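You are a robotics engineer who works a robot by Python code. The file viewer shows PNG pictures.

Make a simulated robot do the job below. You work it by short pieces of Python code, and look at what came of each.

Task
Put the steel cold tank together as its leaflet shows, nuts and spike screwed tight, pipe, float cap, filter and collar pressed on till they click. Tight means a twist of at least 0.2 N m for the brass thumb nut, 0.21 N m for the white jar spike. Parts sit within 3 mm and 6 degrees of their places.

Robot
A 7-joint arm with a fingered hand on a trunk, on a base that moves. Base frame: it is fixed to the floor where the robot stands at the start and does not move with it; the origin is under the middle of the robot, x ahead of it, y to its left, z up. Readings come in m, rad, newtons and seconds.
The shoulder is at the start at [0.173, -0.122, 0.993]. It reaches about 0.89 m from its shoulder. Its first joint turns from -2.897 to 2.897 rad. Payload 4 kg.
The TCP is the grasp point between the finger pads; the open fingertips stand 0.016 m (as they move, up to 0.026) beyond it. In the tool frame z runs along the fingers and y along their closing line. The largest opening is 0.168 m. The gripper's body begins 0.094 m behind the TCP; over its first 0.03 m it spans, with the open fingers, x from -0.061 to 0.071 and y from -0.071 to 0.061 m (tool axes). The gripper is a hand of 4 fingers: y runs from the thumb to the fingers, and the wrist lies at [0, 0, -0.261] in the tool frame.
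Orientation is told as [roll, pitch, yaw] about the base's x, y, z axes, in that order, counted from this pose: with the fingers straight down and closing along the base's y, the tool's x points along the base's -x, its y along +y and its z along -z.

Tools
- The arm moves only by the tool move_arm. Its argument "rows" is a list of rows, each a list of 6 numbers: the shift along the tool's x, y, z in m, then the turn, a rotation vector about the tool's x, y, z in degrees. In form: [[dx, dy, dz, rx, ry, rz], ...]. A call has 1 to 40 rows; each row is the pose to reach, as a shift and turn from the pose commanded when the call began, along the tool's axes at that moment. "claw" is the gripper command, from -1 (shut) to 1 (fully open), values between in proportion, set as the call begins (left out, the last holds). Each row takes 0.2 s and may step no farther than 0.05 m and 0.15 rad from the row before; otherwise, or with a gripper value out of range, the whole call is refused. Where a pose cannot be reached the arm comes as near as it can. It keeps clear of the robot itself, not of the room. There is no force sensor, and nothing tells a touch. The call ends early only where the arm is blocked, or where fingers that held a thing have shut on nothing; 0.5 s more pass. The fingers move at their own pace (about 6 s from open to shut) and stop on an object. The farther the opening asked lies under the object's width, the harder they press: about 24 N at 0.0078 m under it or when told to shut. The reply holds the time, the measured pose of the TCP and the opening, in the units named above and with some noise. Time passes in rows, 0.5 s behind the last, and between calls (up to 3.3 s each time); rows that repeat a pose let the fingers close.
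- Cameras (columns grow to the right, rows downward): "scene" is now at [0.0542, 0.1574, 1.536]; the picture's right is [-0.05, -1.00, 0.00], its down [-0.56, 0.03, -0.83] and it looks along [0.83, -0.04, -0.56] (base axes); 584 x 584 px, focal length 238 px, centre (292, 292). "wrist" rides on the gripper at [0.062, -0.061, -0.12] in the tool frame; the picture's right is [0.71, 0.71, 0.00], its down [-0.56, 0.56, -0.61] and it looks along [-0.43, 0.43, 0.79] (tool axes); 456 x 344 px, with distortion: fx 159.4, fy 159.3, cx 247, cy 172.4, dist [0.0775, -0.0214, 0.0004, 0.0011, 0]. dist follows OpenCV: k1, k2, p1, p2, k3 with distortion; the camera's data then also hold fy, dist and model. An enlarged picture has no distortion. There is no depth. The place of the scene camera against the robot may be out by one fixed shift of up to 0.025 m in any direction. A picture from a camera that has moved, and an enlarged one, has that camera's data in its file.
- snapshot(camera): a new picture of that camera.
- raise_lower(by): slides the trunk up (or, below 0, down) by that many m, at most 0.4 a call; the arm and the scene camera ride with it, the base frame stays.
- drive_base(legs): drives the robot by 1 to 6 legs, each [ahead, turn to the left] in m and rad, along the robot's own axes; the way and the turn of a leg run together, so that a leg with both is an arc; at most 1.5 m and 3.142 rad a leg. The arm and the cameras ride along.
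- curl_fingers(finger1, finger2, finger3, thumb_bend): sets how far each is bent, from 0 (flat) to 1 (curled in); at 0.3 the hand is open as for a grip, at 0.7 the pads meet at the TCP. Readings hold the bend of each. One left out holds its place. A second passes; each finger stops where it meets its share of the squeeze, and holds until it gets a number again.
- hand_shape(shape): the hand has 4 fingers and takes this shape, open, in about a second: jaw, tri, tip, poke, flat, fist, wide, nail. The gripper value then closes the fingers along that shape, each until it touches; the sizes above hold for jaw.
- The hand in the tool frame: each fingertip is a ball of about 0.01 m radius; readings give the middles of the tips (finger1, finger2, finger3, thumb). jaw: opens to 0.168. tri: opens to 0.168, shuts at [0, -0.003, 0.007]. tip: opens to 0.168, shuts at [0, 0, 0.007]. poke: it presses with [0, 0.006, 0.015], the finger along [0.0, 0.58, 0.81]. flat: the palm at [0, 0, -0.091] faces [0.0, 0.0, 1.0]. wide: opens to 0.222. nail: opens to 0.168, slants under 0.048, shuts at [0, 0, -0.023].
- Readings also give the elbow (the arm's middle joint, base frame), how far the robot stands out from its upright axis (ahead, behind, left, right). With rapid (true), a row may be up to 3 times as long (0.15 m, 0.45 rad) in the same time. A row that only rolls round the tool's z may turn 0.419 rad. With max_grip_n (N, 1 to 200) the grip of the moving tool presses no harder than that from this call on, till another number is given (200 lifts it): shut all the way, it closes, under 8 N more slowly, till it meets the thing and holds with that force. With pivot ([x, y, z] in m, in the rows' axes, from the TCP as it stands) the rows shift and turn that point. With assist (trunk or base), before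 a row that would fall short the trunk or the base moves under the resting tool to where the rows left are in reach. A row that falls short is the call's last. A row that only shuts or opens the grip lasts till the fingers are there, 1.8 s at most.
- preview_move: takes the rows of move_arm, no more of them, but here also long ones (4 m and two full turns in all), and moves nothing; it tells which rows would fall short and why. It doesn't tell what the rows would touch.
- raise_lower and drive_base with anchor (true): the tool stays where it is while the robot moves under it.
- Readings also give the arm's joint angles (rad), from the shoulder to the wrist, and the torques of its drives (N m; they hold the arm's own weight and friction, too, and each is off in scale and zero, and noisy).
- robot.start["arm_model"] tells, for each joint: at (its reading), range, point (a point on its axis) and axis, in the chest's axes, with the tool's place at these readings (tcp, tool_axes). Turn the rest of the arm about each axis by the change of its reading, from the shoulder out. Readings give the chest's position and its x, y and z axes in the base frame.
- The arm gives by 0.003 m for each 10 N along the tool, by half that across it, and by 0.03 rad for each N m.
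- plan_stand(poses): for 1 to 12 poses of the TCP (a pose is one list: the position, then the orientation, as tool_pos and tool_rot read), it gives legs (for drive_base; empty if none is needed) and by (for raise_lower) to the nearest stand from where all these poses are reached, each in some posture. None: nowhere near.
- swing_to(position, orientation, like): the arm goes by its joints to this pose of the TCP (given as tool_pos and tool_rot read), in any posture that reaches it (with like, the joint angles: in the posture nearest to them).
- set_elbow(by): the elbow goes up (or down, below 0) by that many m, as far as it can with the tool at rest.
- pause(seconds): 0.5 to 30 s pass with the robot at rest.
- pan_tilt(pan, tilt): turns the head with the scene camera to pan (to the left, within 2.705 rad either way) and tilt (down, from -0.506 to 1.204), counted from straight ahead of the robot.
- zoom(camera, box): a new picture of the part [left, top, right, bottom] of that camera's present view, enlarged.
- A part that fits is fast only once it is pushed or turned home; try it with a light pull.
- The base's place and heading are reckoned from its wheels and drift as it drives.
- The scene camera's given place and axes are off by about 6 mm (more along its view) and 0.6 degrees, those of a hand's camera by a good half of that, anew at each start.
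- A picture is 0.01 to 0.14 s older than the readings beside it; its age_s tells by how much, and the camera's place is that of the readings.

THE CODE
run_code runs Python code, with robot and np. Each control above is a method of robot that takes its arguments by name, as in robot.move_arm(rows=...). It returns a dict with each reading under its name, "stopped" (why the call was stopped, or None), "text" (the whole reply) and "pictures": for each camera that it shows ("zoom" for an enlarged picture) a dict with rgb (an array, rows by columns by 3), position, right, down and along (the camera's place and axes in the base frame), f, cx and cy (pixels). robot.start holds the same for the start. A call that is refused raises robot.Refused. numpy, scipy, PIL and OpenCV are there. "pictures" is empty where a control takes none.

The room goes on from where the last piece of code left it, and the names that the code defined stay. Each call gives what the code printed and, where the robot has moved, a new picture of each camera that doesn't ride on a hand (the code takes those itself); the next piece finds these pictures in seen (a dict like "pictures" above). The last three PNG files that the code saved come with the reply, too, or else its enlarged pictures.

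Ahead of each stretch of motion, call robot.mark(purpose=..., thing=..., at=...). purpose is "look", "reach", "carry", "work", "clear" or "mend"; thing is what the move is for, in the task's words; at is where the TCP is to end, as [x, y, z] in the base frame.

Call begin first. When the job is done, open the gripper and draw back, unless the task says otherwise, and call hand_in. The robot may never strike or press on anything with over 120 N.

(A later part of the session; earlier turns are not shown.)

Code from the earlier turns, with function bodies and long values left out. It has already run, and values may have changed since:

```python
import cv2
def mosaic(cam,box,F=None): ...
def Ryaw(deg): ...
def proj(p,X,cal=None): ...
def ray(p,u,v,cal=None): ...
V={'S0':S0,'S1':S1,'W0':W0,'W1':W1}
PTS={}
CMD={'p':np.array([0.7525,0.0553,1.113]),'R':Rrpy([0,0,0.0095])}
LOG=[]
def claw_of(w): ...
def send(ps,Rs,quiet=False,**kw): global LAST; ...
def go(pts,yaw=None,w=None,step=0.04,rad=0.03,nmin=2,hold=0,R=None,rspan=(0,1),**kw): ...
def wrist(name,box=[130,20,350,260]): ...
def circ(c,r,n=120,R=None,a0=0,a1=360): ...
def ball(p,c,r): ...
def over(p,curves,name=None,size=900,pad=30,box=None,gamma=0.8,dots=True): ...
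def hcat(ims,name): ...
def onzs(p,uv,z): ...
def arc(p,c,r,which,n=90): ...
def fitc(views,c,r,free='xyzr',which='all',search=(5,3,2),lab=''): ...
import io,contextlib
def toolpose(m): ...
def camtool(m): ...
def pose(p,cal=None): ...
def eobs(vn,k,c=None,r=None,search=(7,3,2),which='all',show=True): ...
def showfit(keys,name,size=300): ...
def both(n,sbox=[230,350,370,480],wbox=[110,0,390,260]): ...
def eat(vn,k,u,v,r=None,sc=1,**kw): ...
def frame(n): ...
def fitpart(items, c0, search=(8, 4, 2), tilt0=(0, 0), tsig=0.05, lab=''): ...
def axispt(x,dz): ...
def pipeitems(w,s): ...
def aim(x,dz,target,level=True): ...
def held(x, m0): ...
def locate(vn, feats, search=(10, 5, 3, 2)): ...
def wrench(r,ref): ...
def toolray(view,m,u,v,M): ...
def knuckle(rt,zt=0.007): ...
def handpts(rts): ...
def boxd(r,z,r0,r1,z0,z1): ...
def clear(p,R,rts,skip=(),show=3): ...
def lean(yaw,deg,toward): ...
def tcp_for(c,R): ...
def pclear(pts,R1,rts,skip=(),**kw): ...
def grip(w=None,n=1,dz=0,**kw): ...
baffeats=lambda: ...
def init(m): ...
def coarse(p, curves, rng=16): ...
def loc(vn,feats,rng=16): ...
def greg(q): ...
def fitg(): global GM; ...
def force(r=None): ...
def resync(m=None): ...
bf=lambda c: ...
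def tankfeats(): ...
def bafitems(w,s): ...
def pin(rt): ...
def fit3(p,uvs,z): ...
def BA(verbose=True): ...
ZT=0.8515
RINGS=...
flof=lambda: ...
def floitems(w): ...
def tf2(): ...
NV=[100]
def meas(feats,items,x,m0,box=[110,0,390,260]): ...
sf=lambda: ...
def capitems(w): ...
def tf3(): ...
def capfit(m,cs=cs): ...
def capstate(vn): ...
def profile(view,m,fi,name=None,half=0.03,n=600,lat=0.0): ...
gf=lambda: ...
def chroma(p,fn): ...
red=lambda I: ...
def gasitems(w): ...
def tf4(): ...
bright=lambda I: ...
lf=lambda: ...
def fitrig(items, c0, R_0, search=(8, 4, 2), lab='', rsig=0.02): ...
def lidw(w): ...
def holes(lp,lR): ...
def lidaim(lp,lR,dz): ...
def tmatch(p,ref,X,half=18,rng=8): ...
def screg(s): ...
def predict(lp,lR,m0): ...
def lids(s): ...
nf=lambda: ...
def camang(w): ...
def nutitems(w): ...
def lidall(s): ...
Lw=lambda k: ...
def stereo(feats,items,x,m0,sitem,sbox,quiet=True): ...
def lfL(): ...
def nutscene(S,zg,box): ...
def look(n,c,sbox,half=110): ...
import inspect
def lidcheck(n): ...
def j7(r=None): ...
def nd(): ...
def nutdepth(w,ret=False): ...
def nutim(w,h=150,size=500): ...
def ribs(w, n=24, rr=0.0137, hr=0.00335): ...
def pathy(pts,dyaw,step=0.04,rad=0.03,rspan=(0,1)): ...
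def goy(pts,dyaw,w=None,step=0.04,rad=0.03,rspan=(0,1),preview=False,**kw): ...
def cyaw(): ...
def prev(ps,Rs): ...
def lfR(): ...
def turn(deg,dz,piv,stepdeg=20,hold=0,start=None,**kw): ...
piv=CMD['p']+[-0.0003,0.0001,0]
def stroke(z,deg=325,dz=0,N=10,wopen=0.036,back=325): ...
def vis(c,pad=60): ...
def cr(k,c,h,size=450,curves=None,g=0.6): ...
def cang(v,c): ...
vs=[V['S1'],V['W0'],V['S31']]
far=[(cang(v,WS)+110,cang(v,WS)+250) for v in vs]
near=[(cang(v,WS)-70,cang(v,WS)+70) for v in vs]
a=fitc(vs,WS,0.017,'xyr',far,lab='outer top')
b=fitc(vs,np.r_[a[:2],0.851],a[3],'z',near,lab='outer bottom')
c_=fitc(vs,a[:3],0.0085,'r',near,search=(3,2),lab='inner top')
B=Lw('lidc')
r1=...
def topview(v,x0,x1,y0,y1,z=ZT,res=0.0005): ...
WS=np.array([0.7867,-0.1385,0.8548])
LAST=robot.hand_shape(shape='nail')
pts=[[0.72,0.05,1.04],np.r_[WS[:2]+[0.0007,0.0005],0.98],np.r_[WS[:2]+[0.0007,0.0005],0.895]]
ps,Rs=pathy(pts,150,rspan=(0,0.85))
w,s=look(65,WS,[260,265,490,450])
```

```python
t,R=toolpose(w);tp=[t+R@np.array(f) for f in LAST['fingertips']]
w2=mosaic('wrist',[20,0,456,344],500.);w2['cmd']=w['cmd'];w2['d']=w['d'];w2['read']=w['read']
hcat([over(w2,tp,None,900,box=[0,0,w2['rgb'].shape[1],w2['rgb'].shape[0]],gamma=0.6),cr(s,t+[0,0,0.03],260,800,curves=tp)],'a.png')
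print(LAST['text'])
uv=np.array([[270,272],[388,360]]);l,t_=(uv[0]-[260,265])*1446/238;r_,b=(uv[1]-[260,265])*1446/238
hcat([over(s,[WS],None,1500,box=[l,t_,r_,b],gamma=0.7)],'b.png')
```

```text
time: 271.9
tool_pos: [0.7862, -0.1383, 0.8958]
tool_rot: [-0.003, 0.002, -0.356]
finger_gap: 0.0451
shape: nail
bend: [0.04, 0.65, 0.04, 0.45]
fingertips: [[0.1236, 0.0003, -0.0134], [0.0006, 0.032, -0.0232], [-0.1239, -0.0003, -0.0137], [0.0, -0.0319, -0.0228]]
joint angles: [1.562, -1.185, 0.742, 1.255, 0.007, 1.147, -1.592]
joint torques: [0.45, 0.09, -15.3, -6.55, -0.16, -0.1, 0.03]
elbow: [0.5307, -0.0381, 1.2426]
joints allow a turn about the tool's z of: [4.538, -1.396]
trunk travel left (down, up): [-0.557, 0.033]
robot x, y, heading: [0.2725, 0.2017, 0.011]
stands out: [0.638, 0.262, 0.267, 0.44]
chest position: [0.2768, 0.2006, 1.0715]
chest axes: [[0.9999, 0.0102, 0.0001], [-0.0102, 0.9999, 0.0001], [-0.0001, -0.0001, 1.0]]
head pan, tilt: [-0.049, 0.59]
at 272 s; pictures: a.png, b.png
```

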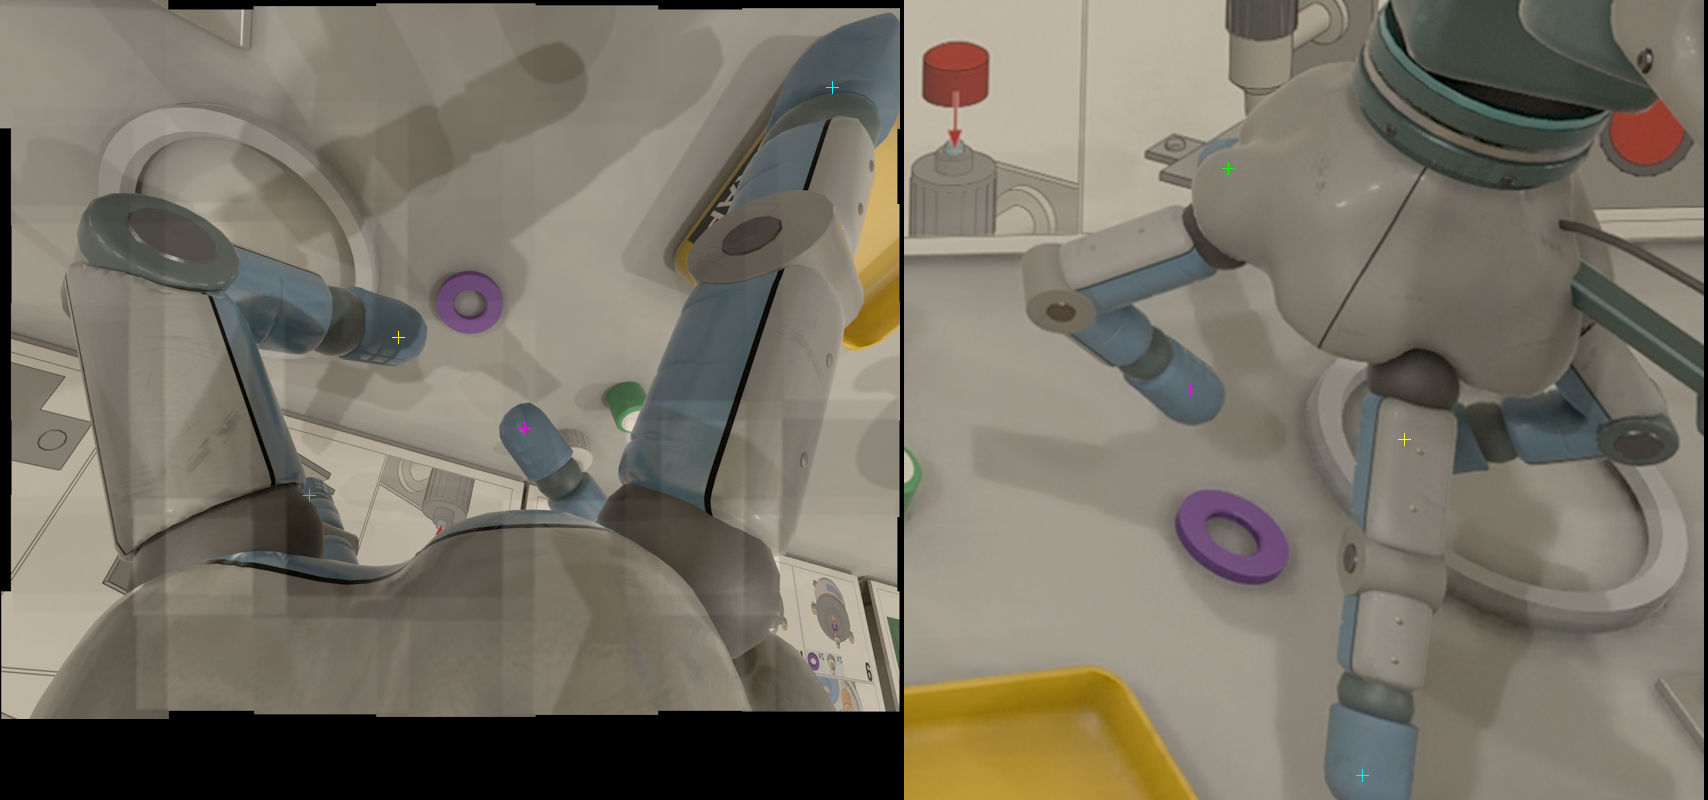

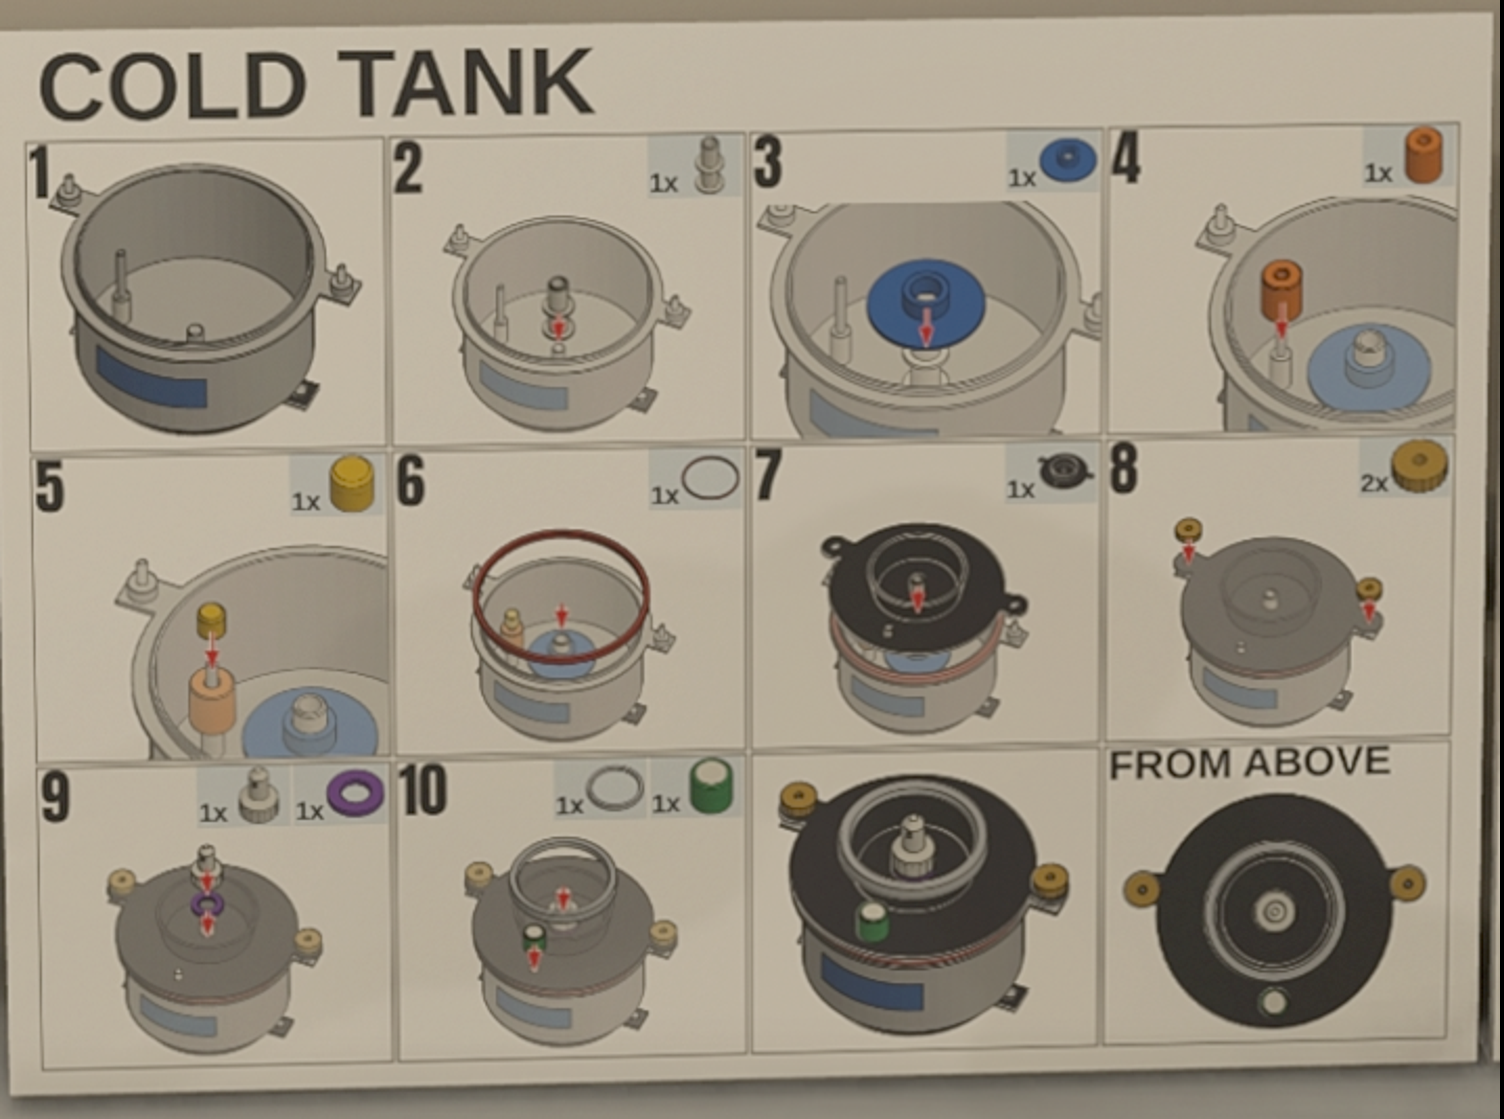

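```python
print(knuckle(0.032,-0.023),knuckle(0.025,0.007),RINGS['cup'],RINGS['cuplow'])
B=Lw('lidc')
for zb in (0.986,0.983,0.980,0.975,0.9676):
    print(zb,'nail',clear(np.r_[B[:2],zb+0.0097-0.023],Ryaw(37),[(0.123,-0.0134),(0.0255,-0.023)]*2,skip=('wall','gasket','flange')),'jaw',clear(np.r_[B[:2],zb+0.0167],Ryaw(37),0.025,skip=('wall','gasket','flange','lid')))
for l in LOG:
    if 28<l[2]['time']<56 or 98<l[2]['time']<120: print(l[2]['time'],l[0].round(4),l[2]['tool_rot'],l[2]['finger_gap'],np.round([np.hypot(*f[:2]) for f in l[2]['fingertips']],4))
hcat([cr(w,tp[3],130,700),cr(w,tp[1],110,700),cr(s,tp[1],45,600)],'a.png')
```

```text
[ 0.08283289 -0.05487503] [ 0.05747521 -0.04345157] (array([0.65132589, 0.31657472]), 0.047, 0.0533, 0.985, 0.9978) (array([0.65132589, 0.31657472]), 0.044, 0.051, 0.9675, 0.985)
0.986 nail {'cup': -1.6, 'cuplow': 8.5, 'boss': 13.3} jaw {'cup': 7.5, 'cuplow': 12.3, 'boss': 12.8}
0.983 nail {'cup': -4.4, 'cuplow': 5.7, 'boss': 11.8} jaw {'cup': 5.7, 'cuplow': 10.6, 'boss': 11.2}
0.98 nail {'cup': -6.6, 'cuplow': 3.1, 'boss': 10.7} jaw {'cup': 4.1, 'cuplow': 8.9, 'boss': 9.9}
0.975 nail {'cup': -10.8, 'cuplow': -1.4, 'lid': 8.5} jaw {'cup': 1.3, 'cuplow': 6.1, 'boss': 8.6}
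0.9676 nail {'cup': -12.8, 'cuplow': -7.7, 'lid': 1.1} jaw {'cup': -3.0, 'cuplow': 1.8, 'boss': 8.5}
30.3 [0.5645 0.1978 0.9078] [0.099, -0.099, 0.142] 0.036 [0.0282 0.0282 0.028  0.0269]
31.9 [0.575  0.2134 0.8723] [0.101, -0.1, 0.143] 0.0369 [0.0282 0.0282 0.028  0.0269]
32.8 [0.575  0.2134 0.8733] [0.101, -0.101, 0.143] 0.0226 [0.0203 0.0234 0.0222 0.0212]
34.6 [0.6529 0.3142 0.964 ] [0.101, -0.101, 0.143] 0.0046 [0.0132 0.0123 0.0139 0.0119]
36.9 [0.5487 0.1826 0.897 ] [-0.005, 0.0, 0.207] 0.0399 [0.0293 0.0301 0.0292 0.0293]
38.5 [0.5487 0.1829 0.871 ] [-0.003, 0.0, 0.208] 0.0337 [0.0258 0.0261 0.0264 0.0249]
39.1 [0.5482 0.1829 0.868 ] [-0.005, -0.001, 0.207] 0.0342 [0.0255 0.0266 0.0264 0.0249]
40.0 [0.5482 0.1829 0.8702] [-0.005, 0.0, 0.208] 0.0229 [0.02   0.0221 0.0207 0.0197]
41.6 [0.5762 0.1679 0.8822] [-0.003, 0.0, 0.207] 0.025 [0.019  0.0209 0.0201 0.0188]
45.5 [0.6529 0.3155 0.9584] [-0.003, 0.001, 0.783] 0.025 [0.019  0.0209 0.0201 0.0188]
47.0 [0.6527 0.3164 0.9444] [-0.003, 0.001, 0.783] 0.0249 [0.019  0.0209 0.0201 0.0188]
48.5 [0.6527 0.3164 0.9222] [-0.003, -0.001, 0.783] 0.0245 [0.019  0.0209 0.0201 0.0195]
49.4 [0.6527 0.3164 0.9237] [-0.003, -0.001, 0.783] 0.0383 [0.0272 0.0271 0.0269 0.0271]
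50.9 [0.675 0.315 1.025] [-0.002, -0.001, 0.784] 0.0379 [0.0272 0.0263 0.0269 0.0274]
98.1 [0.68  0.345 1.03 ] [-0.002, 0.003, -1.57] 0.0 [0.0948 0.0084 0.0946 0.0066]
101.6 [0.8163 0.1815 0.893 ] [-0.001, 0.0, -1.568] 0.1258 [0.0706 0.0709 0.0711 0.0713]
103.1 [0.8172 0.182  0.8683] [-0.001, 0.0, -1.568] 0.1258 [0.0706 0.0709 0.0711 0.0713]
104.4 [0.8168 0.182  0.8677] [-0.001, 0.0, -1.568] 0.1358 [0.0783 0.0784 0.0778 0.0777]
106.1 [0.8168 0.182  0.8767] [-0.001, 0.0, -1.568] 0.136 [0.0775 0.0773 0.0778 0.0777]
107.6 [0.8168 0.182  0.8927] [0.001, 0.0, -1.568] 0.1376 [0.0779 0.0773 0.0778 0.0773]
110.5 [0.6527 0.3178 0.9835] [-0.002, -0.002, -1.571] 0.1397 [0.0779 0.0773 0.0795 0.0773]
111.4 [0.6529 0.3178 0.9783] [-0.002, 0.0, -1.571] 0.1363 [0.0779 0.0787 0.0786 0.079 ]
112.9 [0.6529 0.3178 0.9783] [-0.002, -0.002, -1.571] 0.1223 [0.0703 0.0701 0.0703 0.0708]
116.1 [0.7376 0.5767 0.915 ] [0.004, 0.0, -2.024] 0.1242 [0.0708 0.0711 0.071  0.0729]
117.8 [0.7358 0.577  0.876 ] [0.004, 0.0, -2.024] 0.1163 [0.0673 0.0667 0.0669 0.0669]
119.6 [0.7361 0.5768 0.876 ] [0.006, -0.002, -2.024] 0.0929 [0.0558 0.0565 0.0561 0.0549]
at 272 s; pictures: none, as the robot has not moved
```

```python
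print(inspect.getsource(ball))
def sil(v,c,r):
    o,_=pose(v);n=(c-o)/np.linalg.norm(c-o);return circ(c,r,60,n)
hcat([cr(w,tp[3],130,650,curves=[sil(w,tp[3],0.0097),tp[3]]),cr(w,tp[1],110,650,curves=[sil(w,tp[1],0.0097),tp[1]]),cr(s,tp[1],45,600,curves=[sil(s,tp[1],0.0097),tp[1]])],'tipform.png')
```

```text
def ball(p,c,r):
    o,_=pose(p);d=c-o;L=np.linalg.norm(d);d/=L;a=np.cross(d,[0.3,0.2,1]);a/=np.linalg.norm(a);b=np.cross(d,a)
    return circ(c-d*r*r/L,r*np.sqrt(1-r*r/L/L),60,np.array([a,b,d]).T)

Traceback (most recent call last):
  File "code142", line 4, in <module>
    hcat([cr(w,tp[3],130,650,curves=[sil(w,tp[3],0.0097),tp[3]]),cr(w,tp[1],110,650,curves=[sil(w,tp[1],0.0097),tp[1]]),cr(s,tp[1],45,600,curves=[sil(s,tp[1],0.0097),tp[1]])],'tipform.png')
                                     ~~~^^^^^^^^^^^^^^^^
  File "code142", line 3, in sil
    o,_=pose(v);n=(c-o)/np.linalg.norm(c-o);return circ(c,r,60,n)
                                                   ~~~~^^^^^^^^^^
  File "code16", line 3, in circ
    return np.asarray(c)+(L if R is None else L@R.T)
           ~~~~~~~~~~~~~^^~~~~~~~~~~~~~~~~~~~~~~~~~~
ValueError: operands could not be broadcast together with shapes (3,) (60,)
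at 272 s; pictures: none, as the robot has not moved
```

```python
hcat([cr(w,tp[3],130,650,curves=[ball(w,tp[3],0.0097),tp[3]]),cr(w,tp[1],110,650,curves=[ball(w,tp[1],0.0097),tp[1]]),cr(s,tp[1],45,600,curves=[ball(s,tp[1],0.0097),tp[1]])],'tipform.png')
```

```text
at 272 s; pictures: tipform.png
```

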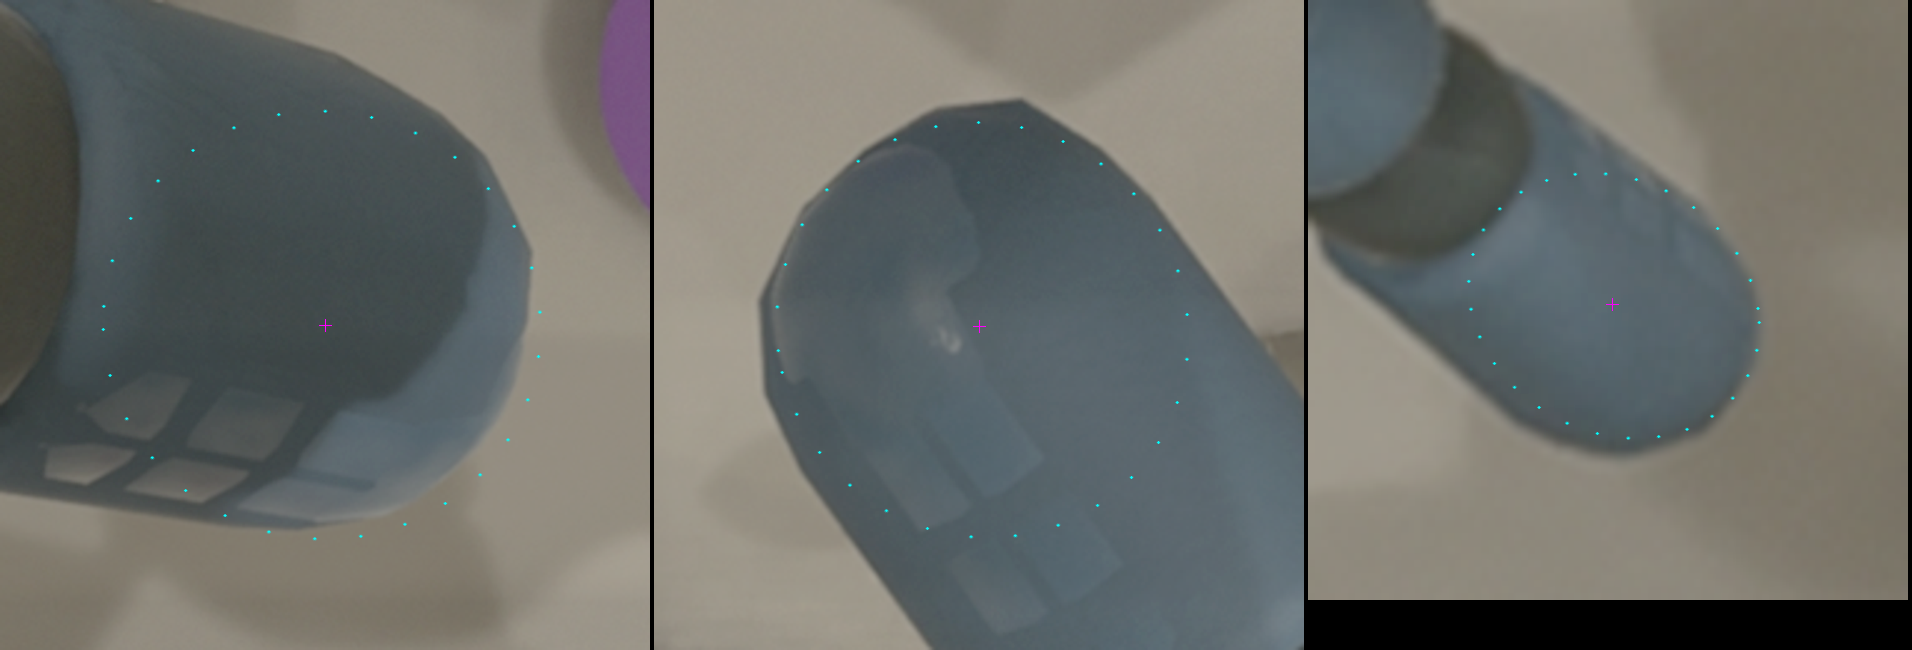

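```python
def washitems(w,c=None):
    a=camang(w)
    return [(w,0,0.0087,(a-75,a+75))]+[(w,0,0.0174,(a+k-14,a+k+14)) for k in(100,180,260)]
x0=fitpart([(w,0,0.0087,'near'),(w,0,0.0174,'far'),(s,0,0.0087,'near'),(s,0,0.0174,'far')],WS,search=(4,3,2))
fitc([w],x0[:3],0.0174,'xyr','far',lab='outer');fitc([w],x0[:3],0.0087,'xyr','near',lab='inner');fitc([w],x0[:3]-[0,0,0.0037],0.0174,'z','near',search=(3,2),lab='bottom')
robot.mark(purpose="reach",thing="purple washer",at=[0.787,-0.138,0.868])
LAST=robot.hand_shape(shape='jaw');print(LAST['fingertips'])
p0=CMD['p'].copy();n=24
zs=np.interp(np.arange(1,n+1),[0,18,22,24],[0.895,0.884,0.8715,0.8695])
send([np.r_[p0[:2],z] for z in zs],[CMD['R']]*n,claw=claw_of(0.040));force();print(LAST['fingertips'])
w,s=look(66,WS,[380,340,490,430])
```

```text
pos [ 786.47 -138.21  855.62] tilt deg [-0.38  0.35] [(57, 0.1), (53, 0.1), (60, 0.15), (60, 0.01)]
outer [ 787.02 -138.26  855.62   17.07] mad 0.00 [90]
inner [ 786.75 -137.95  855.62    8.99] mad 0.04 [90]
bottom [ 786.47 -138.21  852.69   17.4 ] mad 0.05 [67]
[[0.0942, 0.0003, 0.0068], [0.0, 0.0898, 0.0086], [-0.0936, 0.0, 0.0066], [0.0007, -0.0925, 0.0073]]
t 279.7 cmd [ 0.7874 -0.138   0.8695] pos [0.7852, -0.1377, 0.8695] rot [-0.003, 0.002, -0.356] gap 0.0391 q [1.567, -1.19, 0.78, 1.281, 0.007, 1.082, -1.59]
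  dtq [ 0.06  0.11  0.24  0.1   0.03 -0.05 -0.01]  force on hand [-0.1  0.3  0.6] moment [-0.01  0.   -0.01] pos-cmd [-2.2  0.3  0. ] tq [0.28, 0.19, -15.28, -6.46, -0.04, -0.12, 0.0]
[[0.0291, 0.0003, 0.0072], [-0.0007, 0.0293, 0.0076], [-0.0292, 0.0001, 0.0066], [0.0004, -0.0294, 0.0069]]
scene shift []
tool [ 0.7855 -0.1385  0.8704]
at 280 s; pictures: scene, fit.png
```

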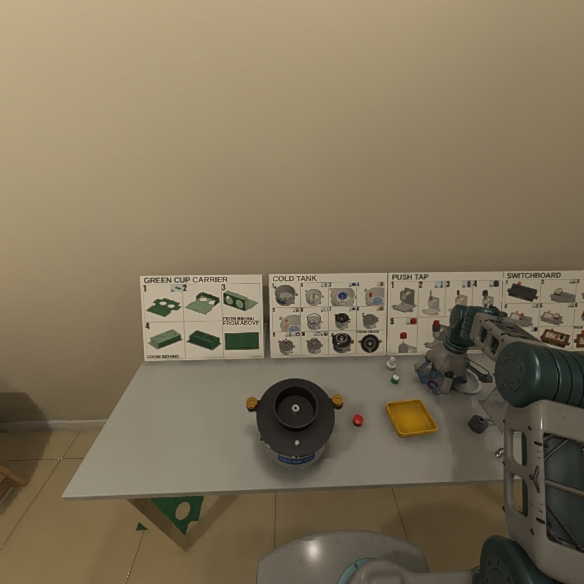

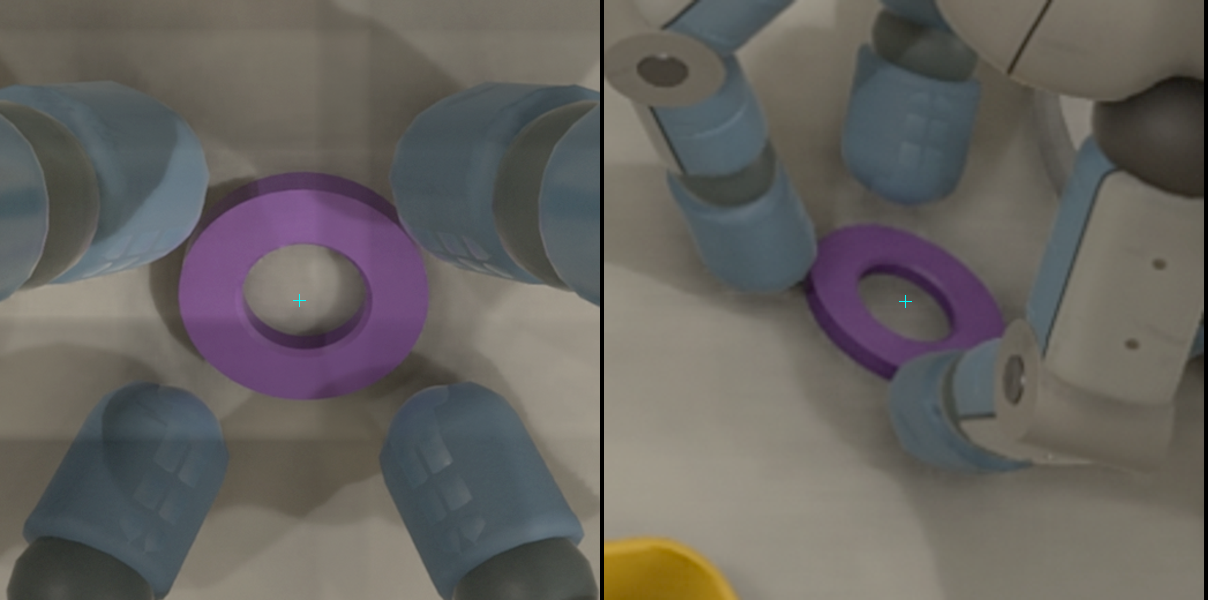

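```python
w=V['W66'];a=camang(w);c=np.array([0.7867,-0.1385,0.8548])
with contextlib.redirect_stdout(io.StringIO()): sh=coarse(w,[arc(w,c,0.0173,'far',40),arc(w,c,0.0089,'near',40)],14)
c=onzs(w,proj(w,c)+sh,c[2])[0]
o1=fitc([w],c,0.0173,'xyr',(a+75,a+285),lab='outer top')
i1=fitc([w],o1[:3],0.0089,'zr','near',search=(3,2),lab='inner near')
i2=fitc([w],o1[:3]-[0,0,0.003],0.0089,'zr',(a+115,a+245),search=(3,2),lab='inner far bottom')
o2=fitc([w],o1[:3]-[0,0,0.004],o1[3],'z',(a-35,a+35),search=(3,2),lab='outer bottom')
hcat([cr(w,c,130,800,curves=[circ(q[:3],q[3],80) for q in(o1,i1,i2,o2)])],'a.png')
```

```text
outer top [ 786.64 -137.95  854.8    17.19] mad 0.00 [90]
inner near [ 786.64 -137.95  853.94    8.62] mad 0.01 [69]
inner far bottom [ 786.64 -137.95  853.93    8.65] mad 0.01 [90]
outer bottom [ 786.64 -137.95  849.84   17.19] mad 0.01 [90]
at 280 s; pictures: a.png
```

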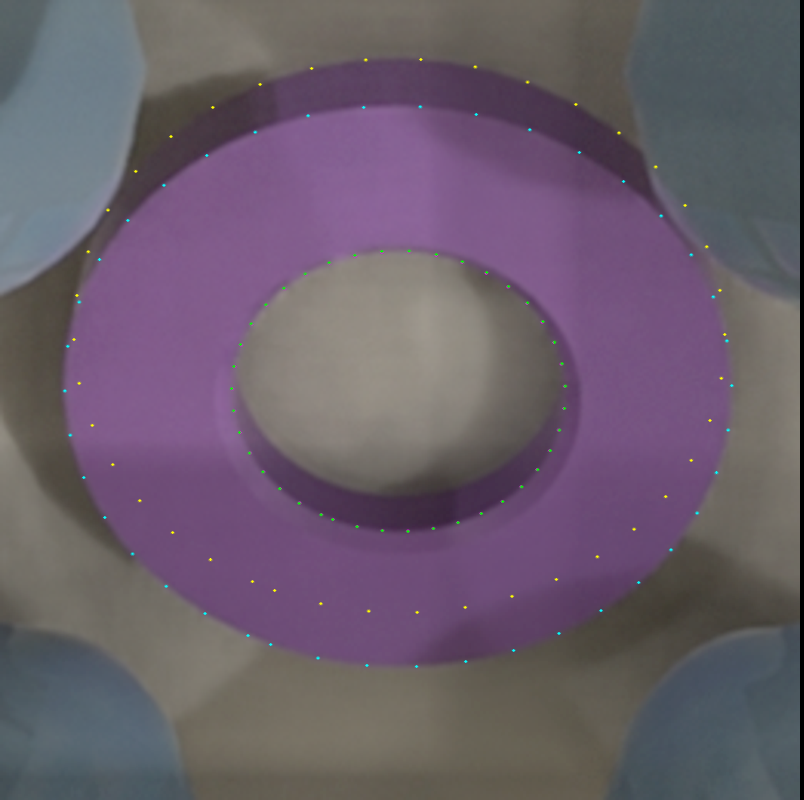

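```python
def washitems(w):
    a=camang(w)
    return [(w,-0.00085,0.00858,(a-70,a+70))]+[(w,0,0.0171,(a+k0,a+k1)) for k0,k1 in((85,108),(162,198),(252,275))]+[(w,-0.0049,0.0171,(a-15,a+15))]
INH={'wash':np.array([0,0,0.0125])}
def inhand(key,items,box=[195,105,295,200],tsig=0.05,rng=18):
    NV[0]+=1;w=wrist('W%d'%NV[0],box);w['d']=np.zeros(6);t,R=toolpose(w);c=t+R@INH[key];it=items(w)
    with contextlib.redirect_stdout(io.StringIO()) as f:
        sh=coarse(w,[arc(w,c+[0,0,dz],r,wh,30) for _,dz,r,wh in it],rng);o,d=ray(w,*(proj(w,c)+sh));c=o+d*np.dot(c-o,d)
        x=fitpart(it,c,search=(5,3,2),tsig=tsig)
    INH[key]=R.T@(x[:3]-t);print('t',LAST['time'],'in hand',(INH[key]*1000).round(2),f.getvalue().split('tilt')[-1].strip());return x,w
x,w=inhand('wash',washitems)
go(CMD['p']+[0.0003,0.0001,-0.003],step=0.002);F=force()
x,w=inhand('wash',washitems)
```

```text
t 279.7 in hand [-0.69  0.71 14.99] deg [-0.19  0.14] [(45, 0.02), (60, 0.0), (60, 0.01), (60, 0.01), (60, 0.02)]
t 280.6 cmd [ 0.7877 -0.1379  0.8665] pos [0.7849, -0.1375, 0.8685] rot [-0.003, 0.0, -0.356] gap 0.0391 q [1.566, -1.189, 0.784, 1.281, 0.007, 1.077, -1.59]
  dtq [-0.75  0.37  1.35  0.08  0.03 -0.14 -0.03]  force on hand [-1.9  0.8  2.6] moment [-0.06 -0.37 -0.02] pos-cmd [-2.8  0.4  2. ] tq [-0.53, 0.45, -14.19, -6.47, -0.04, -0.21, -0.02]
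t 280.6 in hand [-0.38  0.19 12.85] deg [-0.18  0.08] [(45, 0.02), (60, 0.01), (60, 0.01), (60, 0.01), (60, 0.01)]
at 281 s; pictures: scene, fit.png
```

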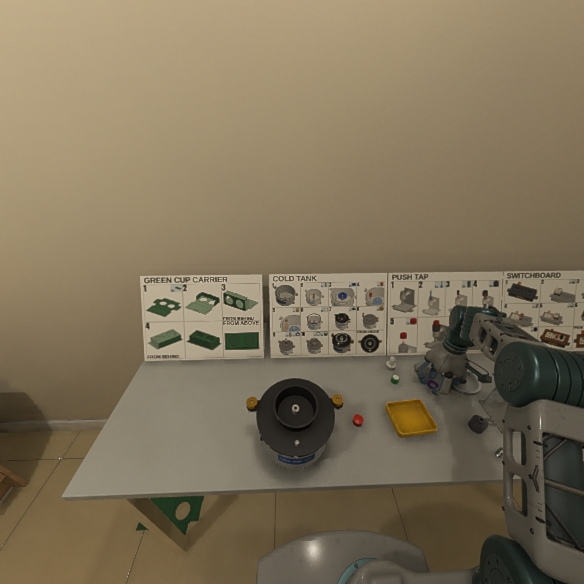

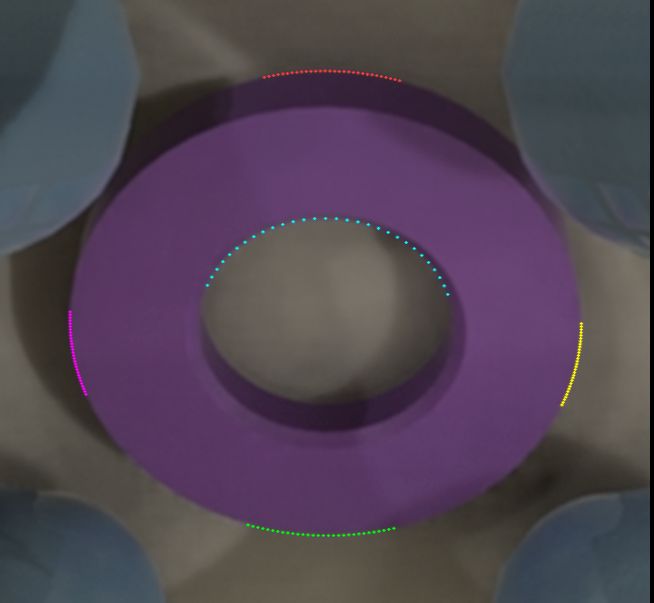

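```python
grip(None,1,0,max_grip_n=3);F=force();print(LAST['fingertips'])
x,w=inhand('wash',washitems)
```

```text
t 281.8 cmd [ 0.7877 -0.1379  0.8665] pos [0.7848, -0.1378, 0.8687] rot [-0.003, -0.001, -0.353] gap 0.0241 q [1.567, -1.19, 0.782, 1.283, 0.007, 1.075, -1.59]
  dtq [-0.24  0.02  1.56  0.94 -0.07  0.11  0.  ]  force on hand [ 0.  -0.3  3. ] moment [-0.05 -0.05  0.  ] pos-cmd [-2.9  0.1  2.2] tq [-0.02, 0.1, -13.97, -5.62, -0.14, 0.03, 0.01]
[[0.0199, -0.0003, 0.0057], [-0.0003, 0.0221, 0.0071], [-0.0211, 0.0007, 0.0063], [-0.0002, -0.0188, 0.0065]]
t 281.8 in hand [-0.16  0.6  13.13] deg [-0.11 -0.21] [(33, 0.05), (35, 0.05), (60, 0.01), (57, 0.04), (60, 0.01)]
at 282 s; pictures: scene, fit.png
```

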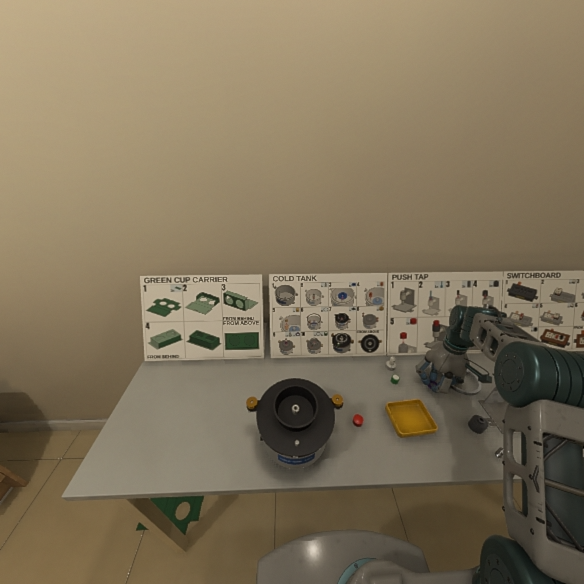

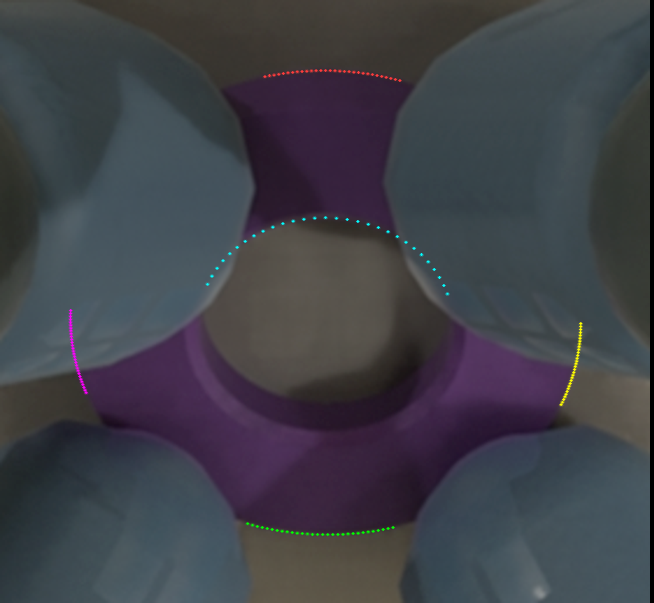

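```python
def washitems(w):
    a=camang(w)
    return [(w,-0.00085,0.00858,(a-28,a+28)),(w,-0.00085,0.00858,(a+115,a+245))]+[(w,0,0.0171,(a+k0,a+k1)) for k0,k1 in((103,113),(165,195),(247,257))]+[(w,-0.0049,0.0171,(a-15,a+15))]
x,w=inhand('wash',washitems);wa=w
robot.mark(purpose="carry",thing="purple washer",at=[0.6513,0.3166,0.992])
p0=CMD['p'].copy()
send([p0+[0,0,z] for z in (0,0.0005,0.004,0.009)],[CMD['R']]*4,claw=-1,max_grip_n=1.5);print(LAST['fingertips'])
x,w=inhand('wash',washitems,rng=45)
hcat([cr(v,toolpose(v)[0]-[0,0,0.013],200,600) for v in(wa,w)],'a.png')
```

```text
t 281.8 in hand [-0.2   0.58 13.16] deg [ 0.01 -0.64] [(53, 0.04), (60, 0.04), (60, 0.0), (60, 0.01), (60, 0.0), (60, 0.01)]
STOPPED time: 283.4
tool_pos: [0.7859, -0.1393, 0.8743]
tool_rot: [-0.003, 0.0, -0.353]
finger_gap: 0.0065
shape: jaw
bend: [0.67, 0.68, 0.68, 0.69]
fingertips: [[0.014, -0.0001, 0.0061], [0.0007, 0.0136, 0.0068], [-0.0139, 0.0005, 0.0069], [0.0002, -0.0122, 0.0067]]
joint angles: [1.562, -1.183, 0.77, 1.279, 0.007, 1.093, -1.592]
joint torques: [0.02, 0.2, -15.17, -6.62, -0.07, -0.01, 0.0]
elbow: [0.5346, -0.0399, 1.2387]
joints allow a turn about the tool's z of: [4.538, -1.396]
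trunk travel left (down, up): [-0.556, 0.034]
robot x, y, heading: [0.2725, 0.2017, 0.011]
stands out: [0.571, 0.262, 0.267, 0.406]
chest position: [0.2769, 0.2006, 1.0715]
chest axes: [[0.9999, 0.0102, 0.0], [-0.0102, 0.9999, 0.0001], [0.0, -0.0001, 1.0]]
head pan, tilt: [-0.049, 0.59]
stopped in row 4: the held thing left the tool; the commanded pose is now the measured one
[[0.014, -0.0001, 0.0061], [0.0007, 0.0136, 0.0068], [-0.0139, 0.0005, 0.0069], [0.0002, -0.0122, 0.0067]]
t 283.4 in hand [ 3.11 -3.42 11.1 ] deg [ 2.41 12.85] [(8, 0.23), (10, 0.26), (18, 0.05), (30, 0.21), (18, 0.08), (60, 0.02)]
at 283 s; pictures: scene, fit.png, a.png
```

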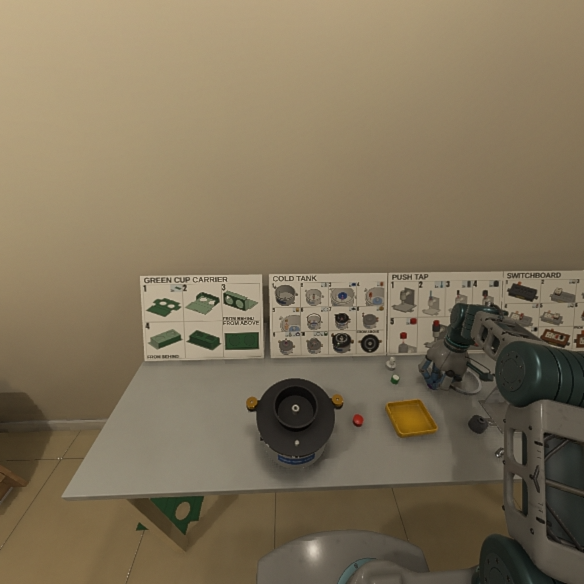

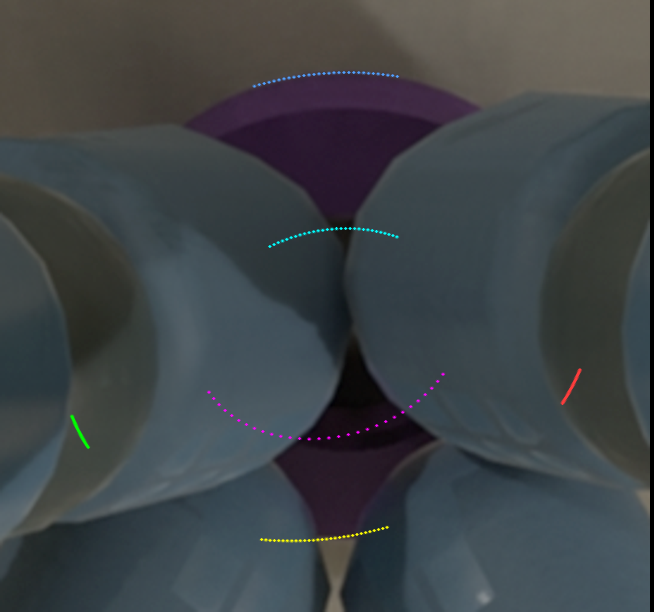

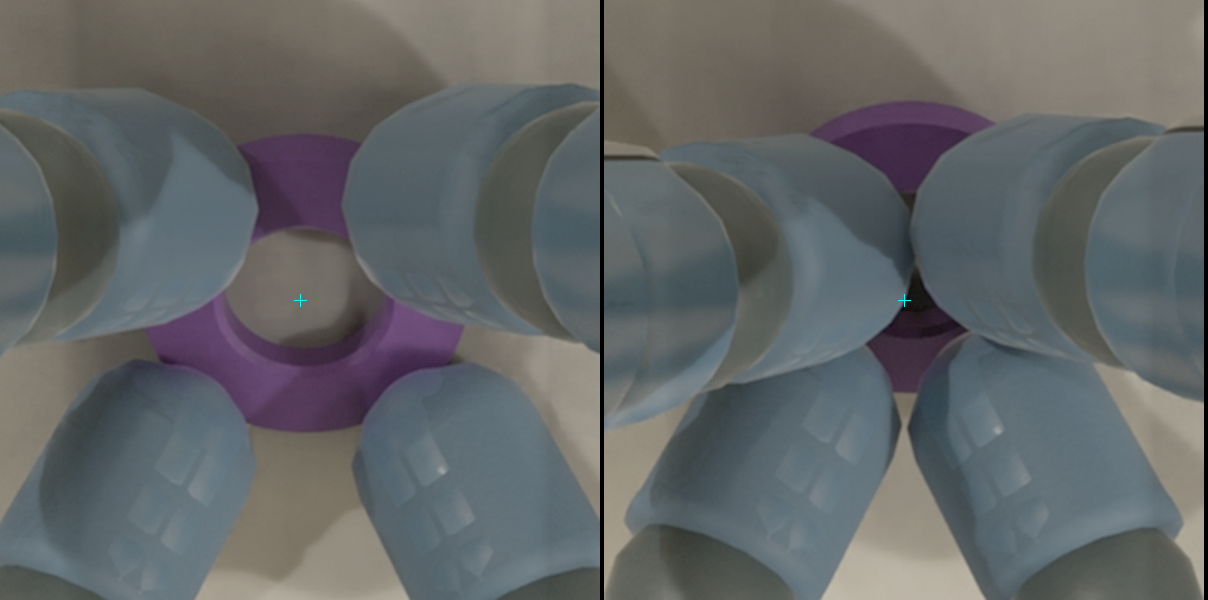

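```python
resync();print(CMD['p'],cyaw())
ims=[]
for k in ('W133','W134','W118','W60'):
    v=V[k];t,R=toolpose(v);tp=[t+R@np.array(f) for f in v['read']['fingertips']]
    ims.append(cr(v,(tp[1]+tp[2])/2+[0,0,-0.005],190,900,curves=[ball(v,p,0.0097) for p in tp]))
hcat(ims[:2],'a.png');hcat(ims[2:],'b.png')
```

```text
[ 0.7864 -0.1398  0.8743] -20.225410168118056
at 283 s; pictures: a.png, b.png
```

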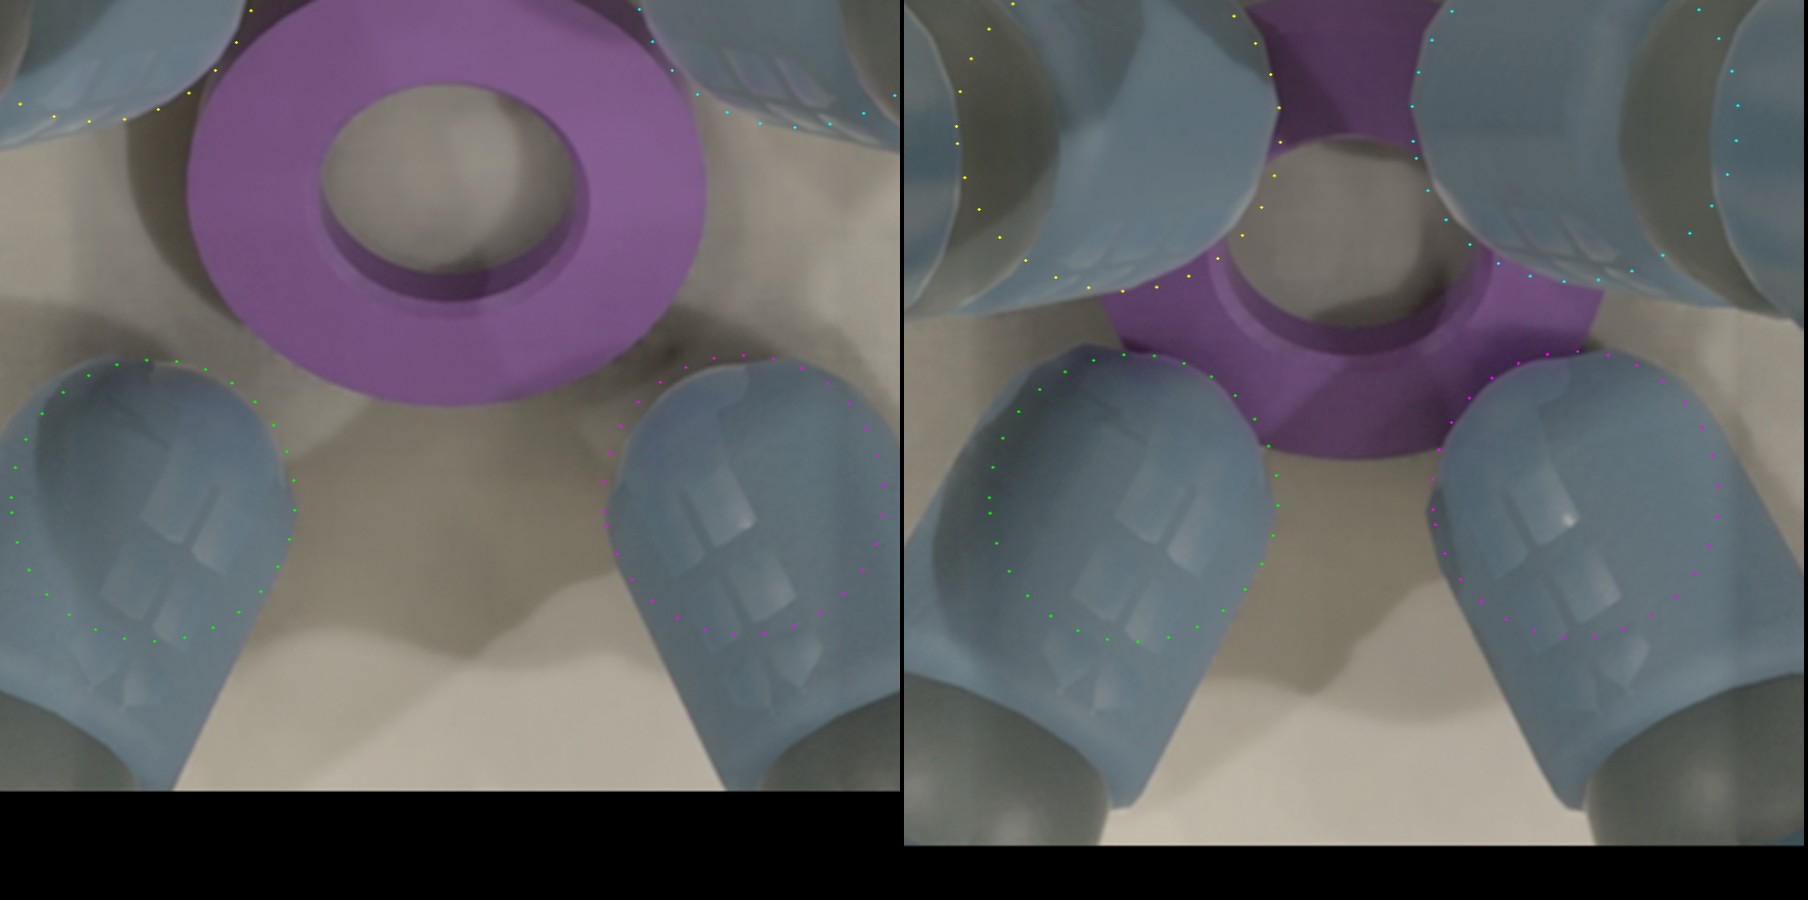

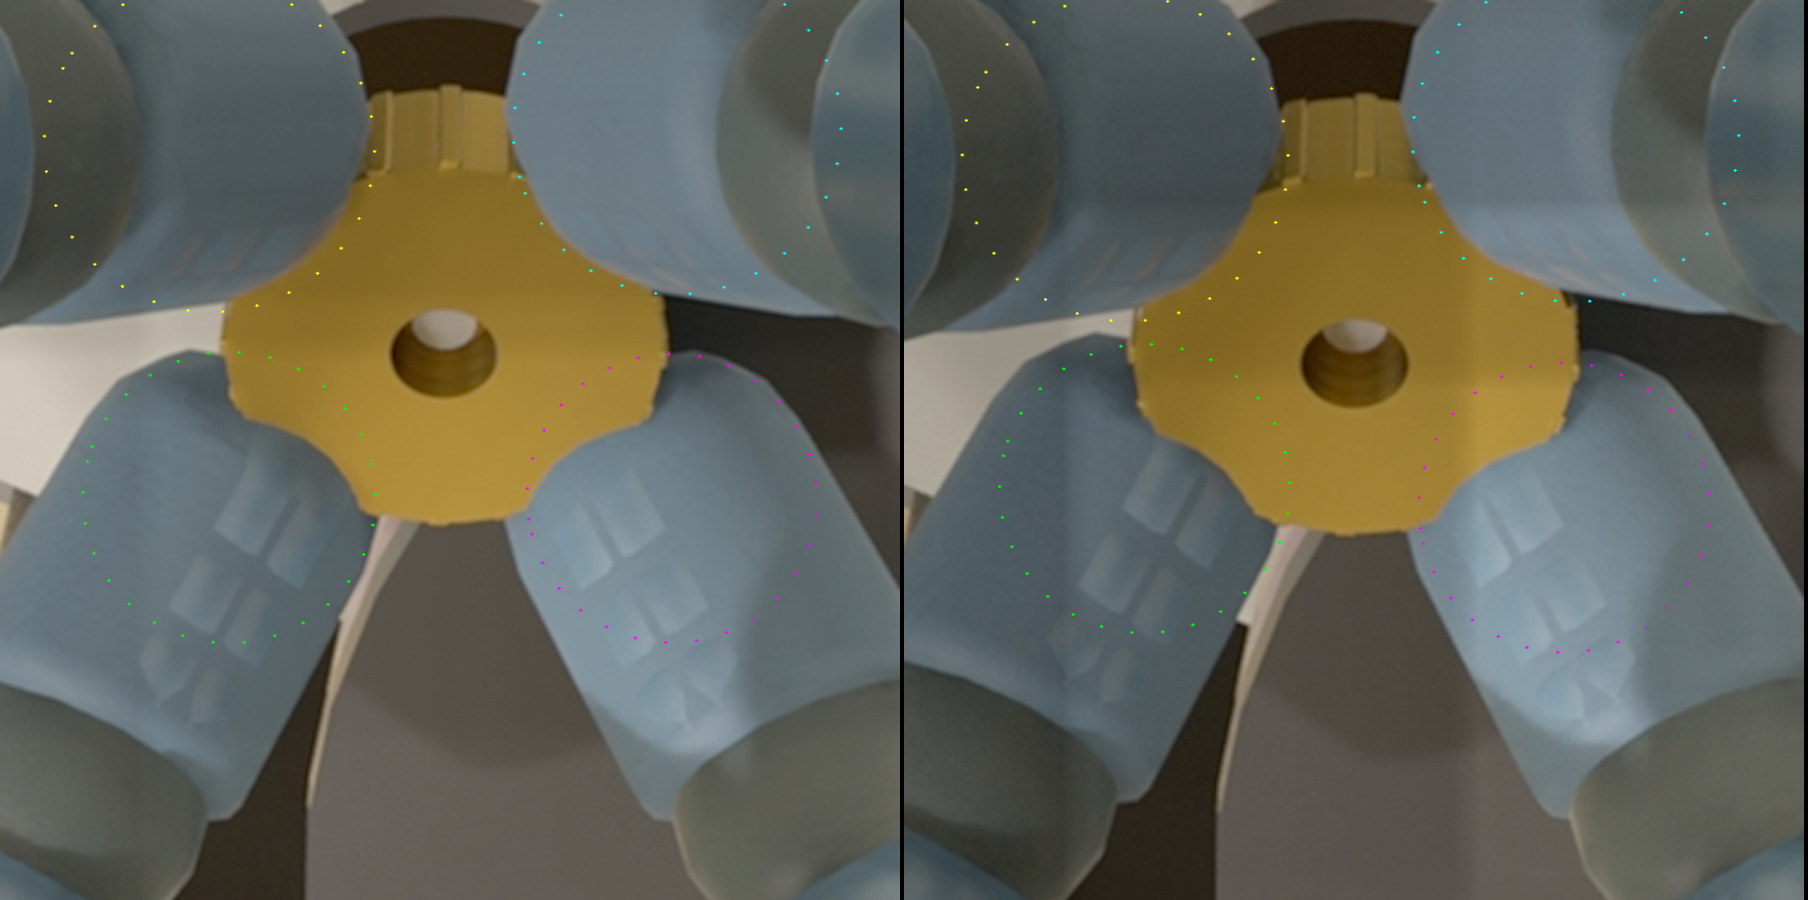

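```python
w=V['W65'];s=V['S65']
CO=np.array([0.803,-0.241,0.861])
hcat([cr(w,CO,420,700,curves=[circ(CO,0.056,80),circ(CO,0.047,80)]),cr(s,CO,130,600,curves=[circ(CO,0.056,80),circ(CO,0.047,80)]),cr('S1',CO,130,600,curves=[circ(CO,0.056,80),circ(CO,0.047,80)])],'a.png')
robot.mark(purpose="mend",thing="purple washer",at=[0.7875,-0.138,0.84])
P=np.array([0.7878,-0.138])
go([np.r_[P,0.89]],yaw=-80,rspan=(0.1,1))
LAST=robot.hand_shape(shape='nail')
n=23;zs=np.interp(np.arange(1,n+1),[0,23],[0.89,0.875])
send([np.r_[P,z] for z in zs],[CMD['R']]*n,claw=claw_of(0.044),max_grip_n=200);force();print(LAST['fingertips'])
w,s=look(67,WS,[380,340,490,430])
```

```text
t 286.1 cmd [ 0.7878 -0.138   0.89  ] pos [0.7867, -0.137, 0.8891] rot [-0.002, 0.001, -1.397] gap 0.0003 q [1.517, -1.133, 0.726, 1.306, -0.002, 1.114, -0.545]
t 293.9 cmd [ 0.7878 -0.138   0.875 ] pos [0.788, -0.1365, 0.8749] rot [-0.002, 0.001, -1.395] gap 0.0438 q [1.515, -1.131, 0.749, 1.316, -0.002, 1.079, -0.546]
  dtq [ 0.06  0.12  0.29  0.13  0.02 -0.03 -0.03]  force on hand [-0.   0.3  0.7] moment [-0.02 -0.   -0.03] pos-cmd [ 0.2  1.5 -0.1] tq [0.28, 0.2, -14.99, -6.42, -0.06, -0.1, -0.02]
[[0.1242, 0.0002, -0.0133], [-0.0003, 0.0313, -0.0233], [-0.1243, -0.0002, -0.013], [0.0003, -0.0324, -0.0229]]
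scene shift []
tool [ 0.7886 -0.1369  0.8746]
at 294 s; pictures: scene, a.png, fit.png
```

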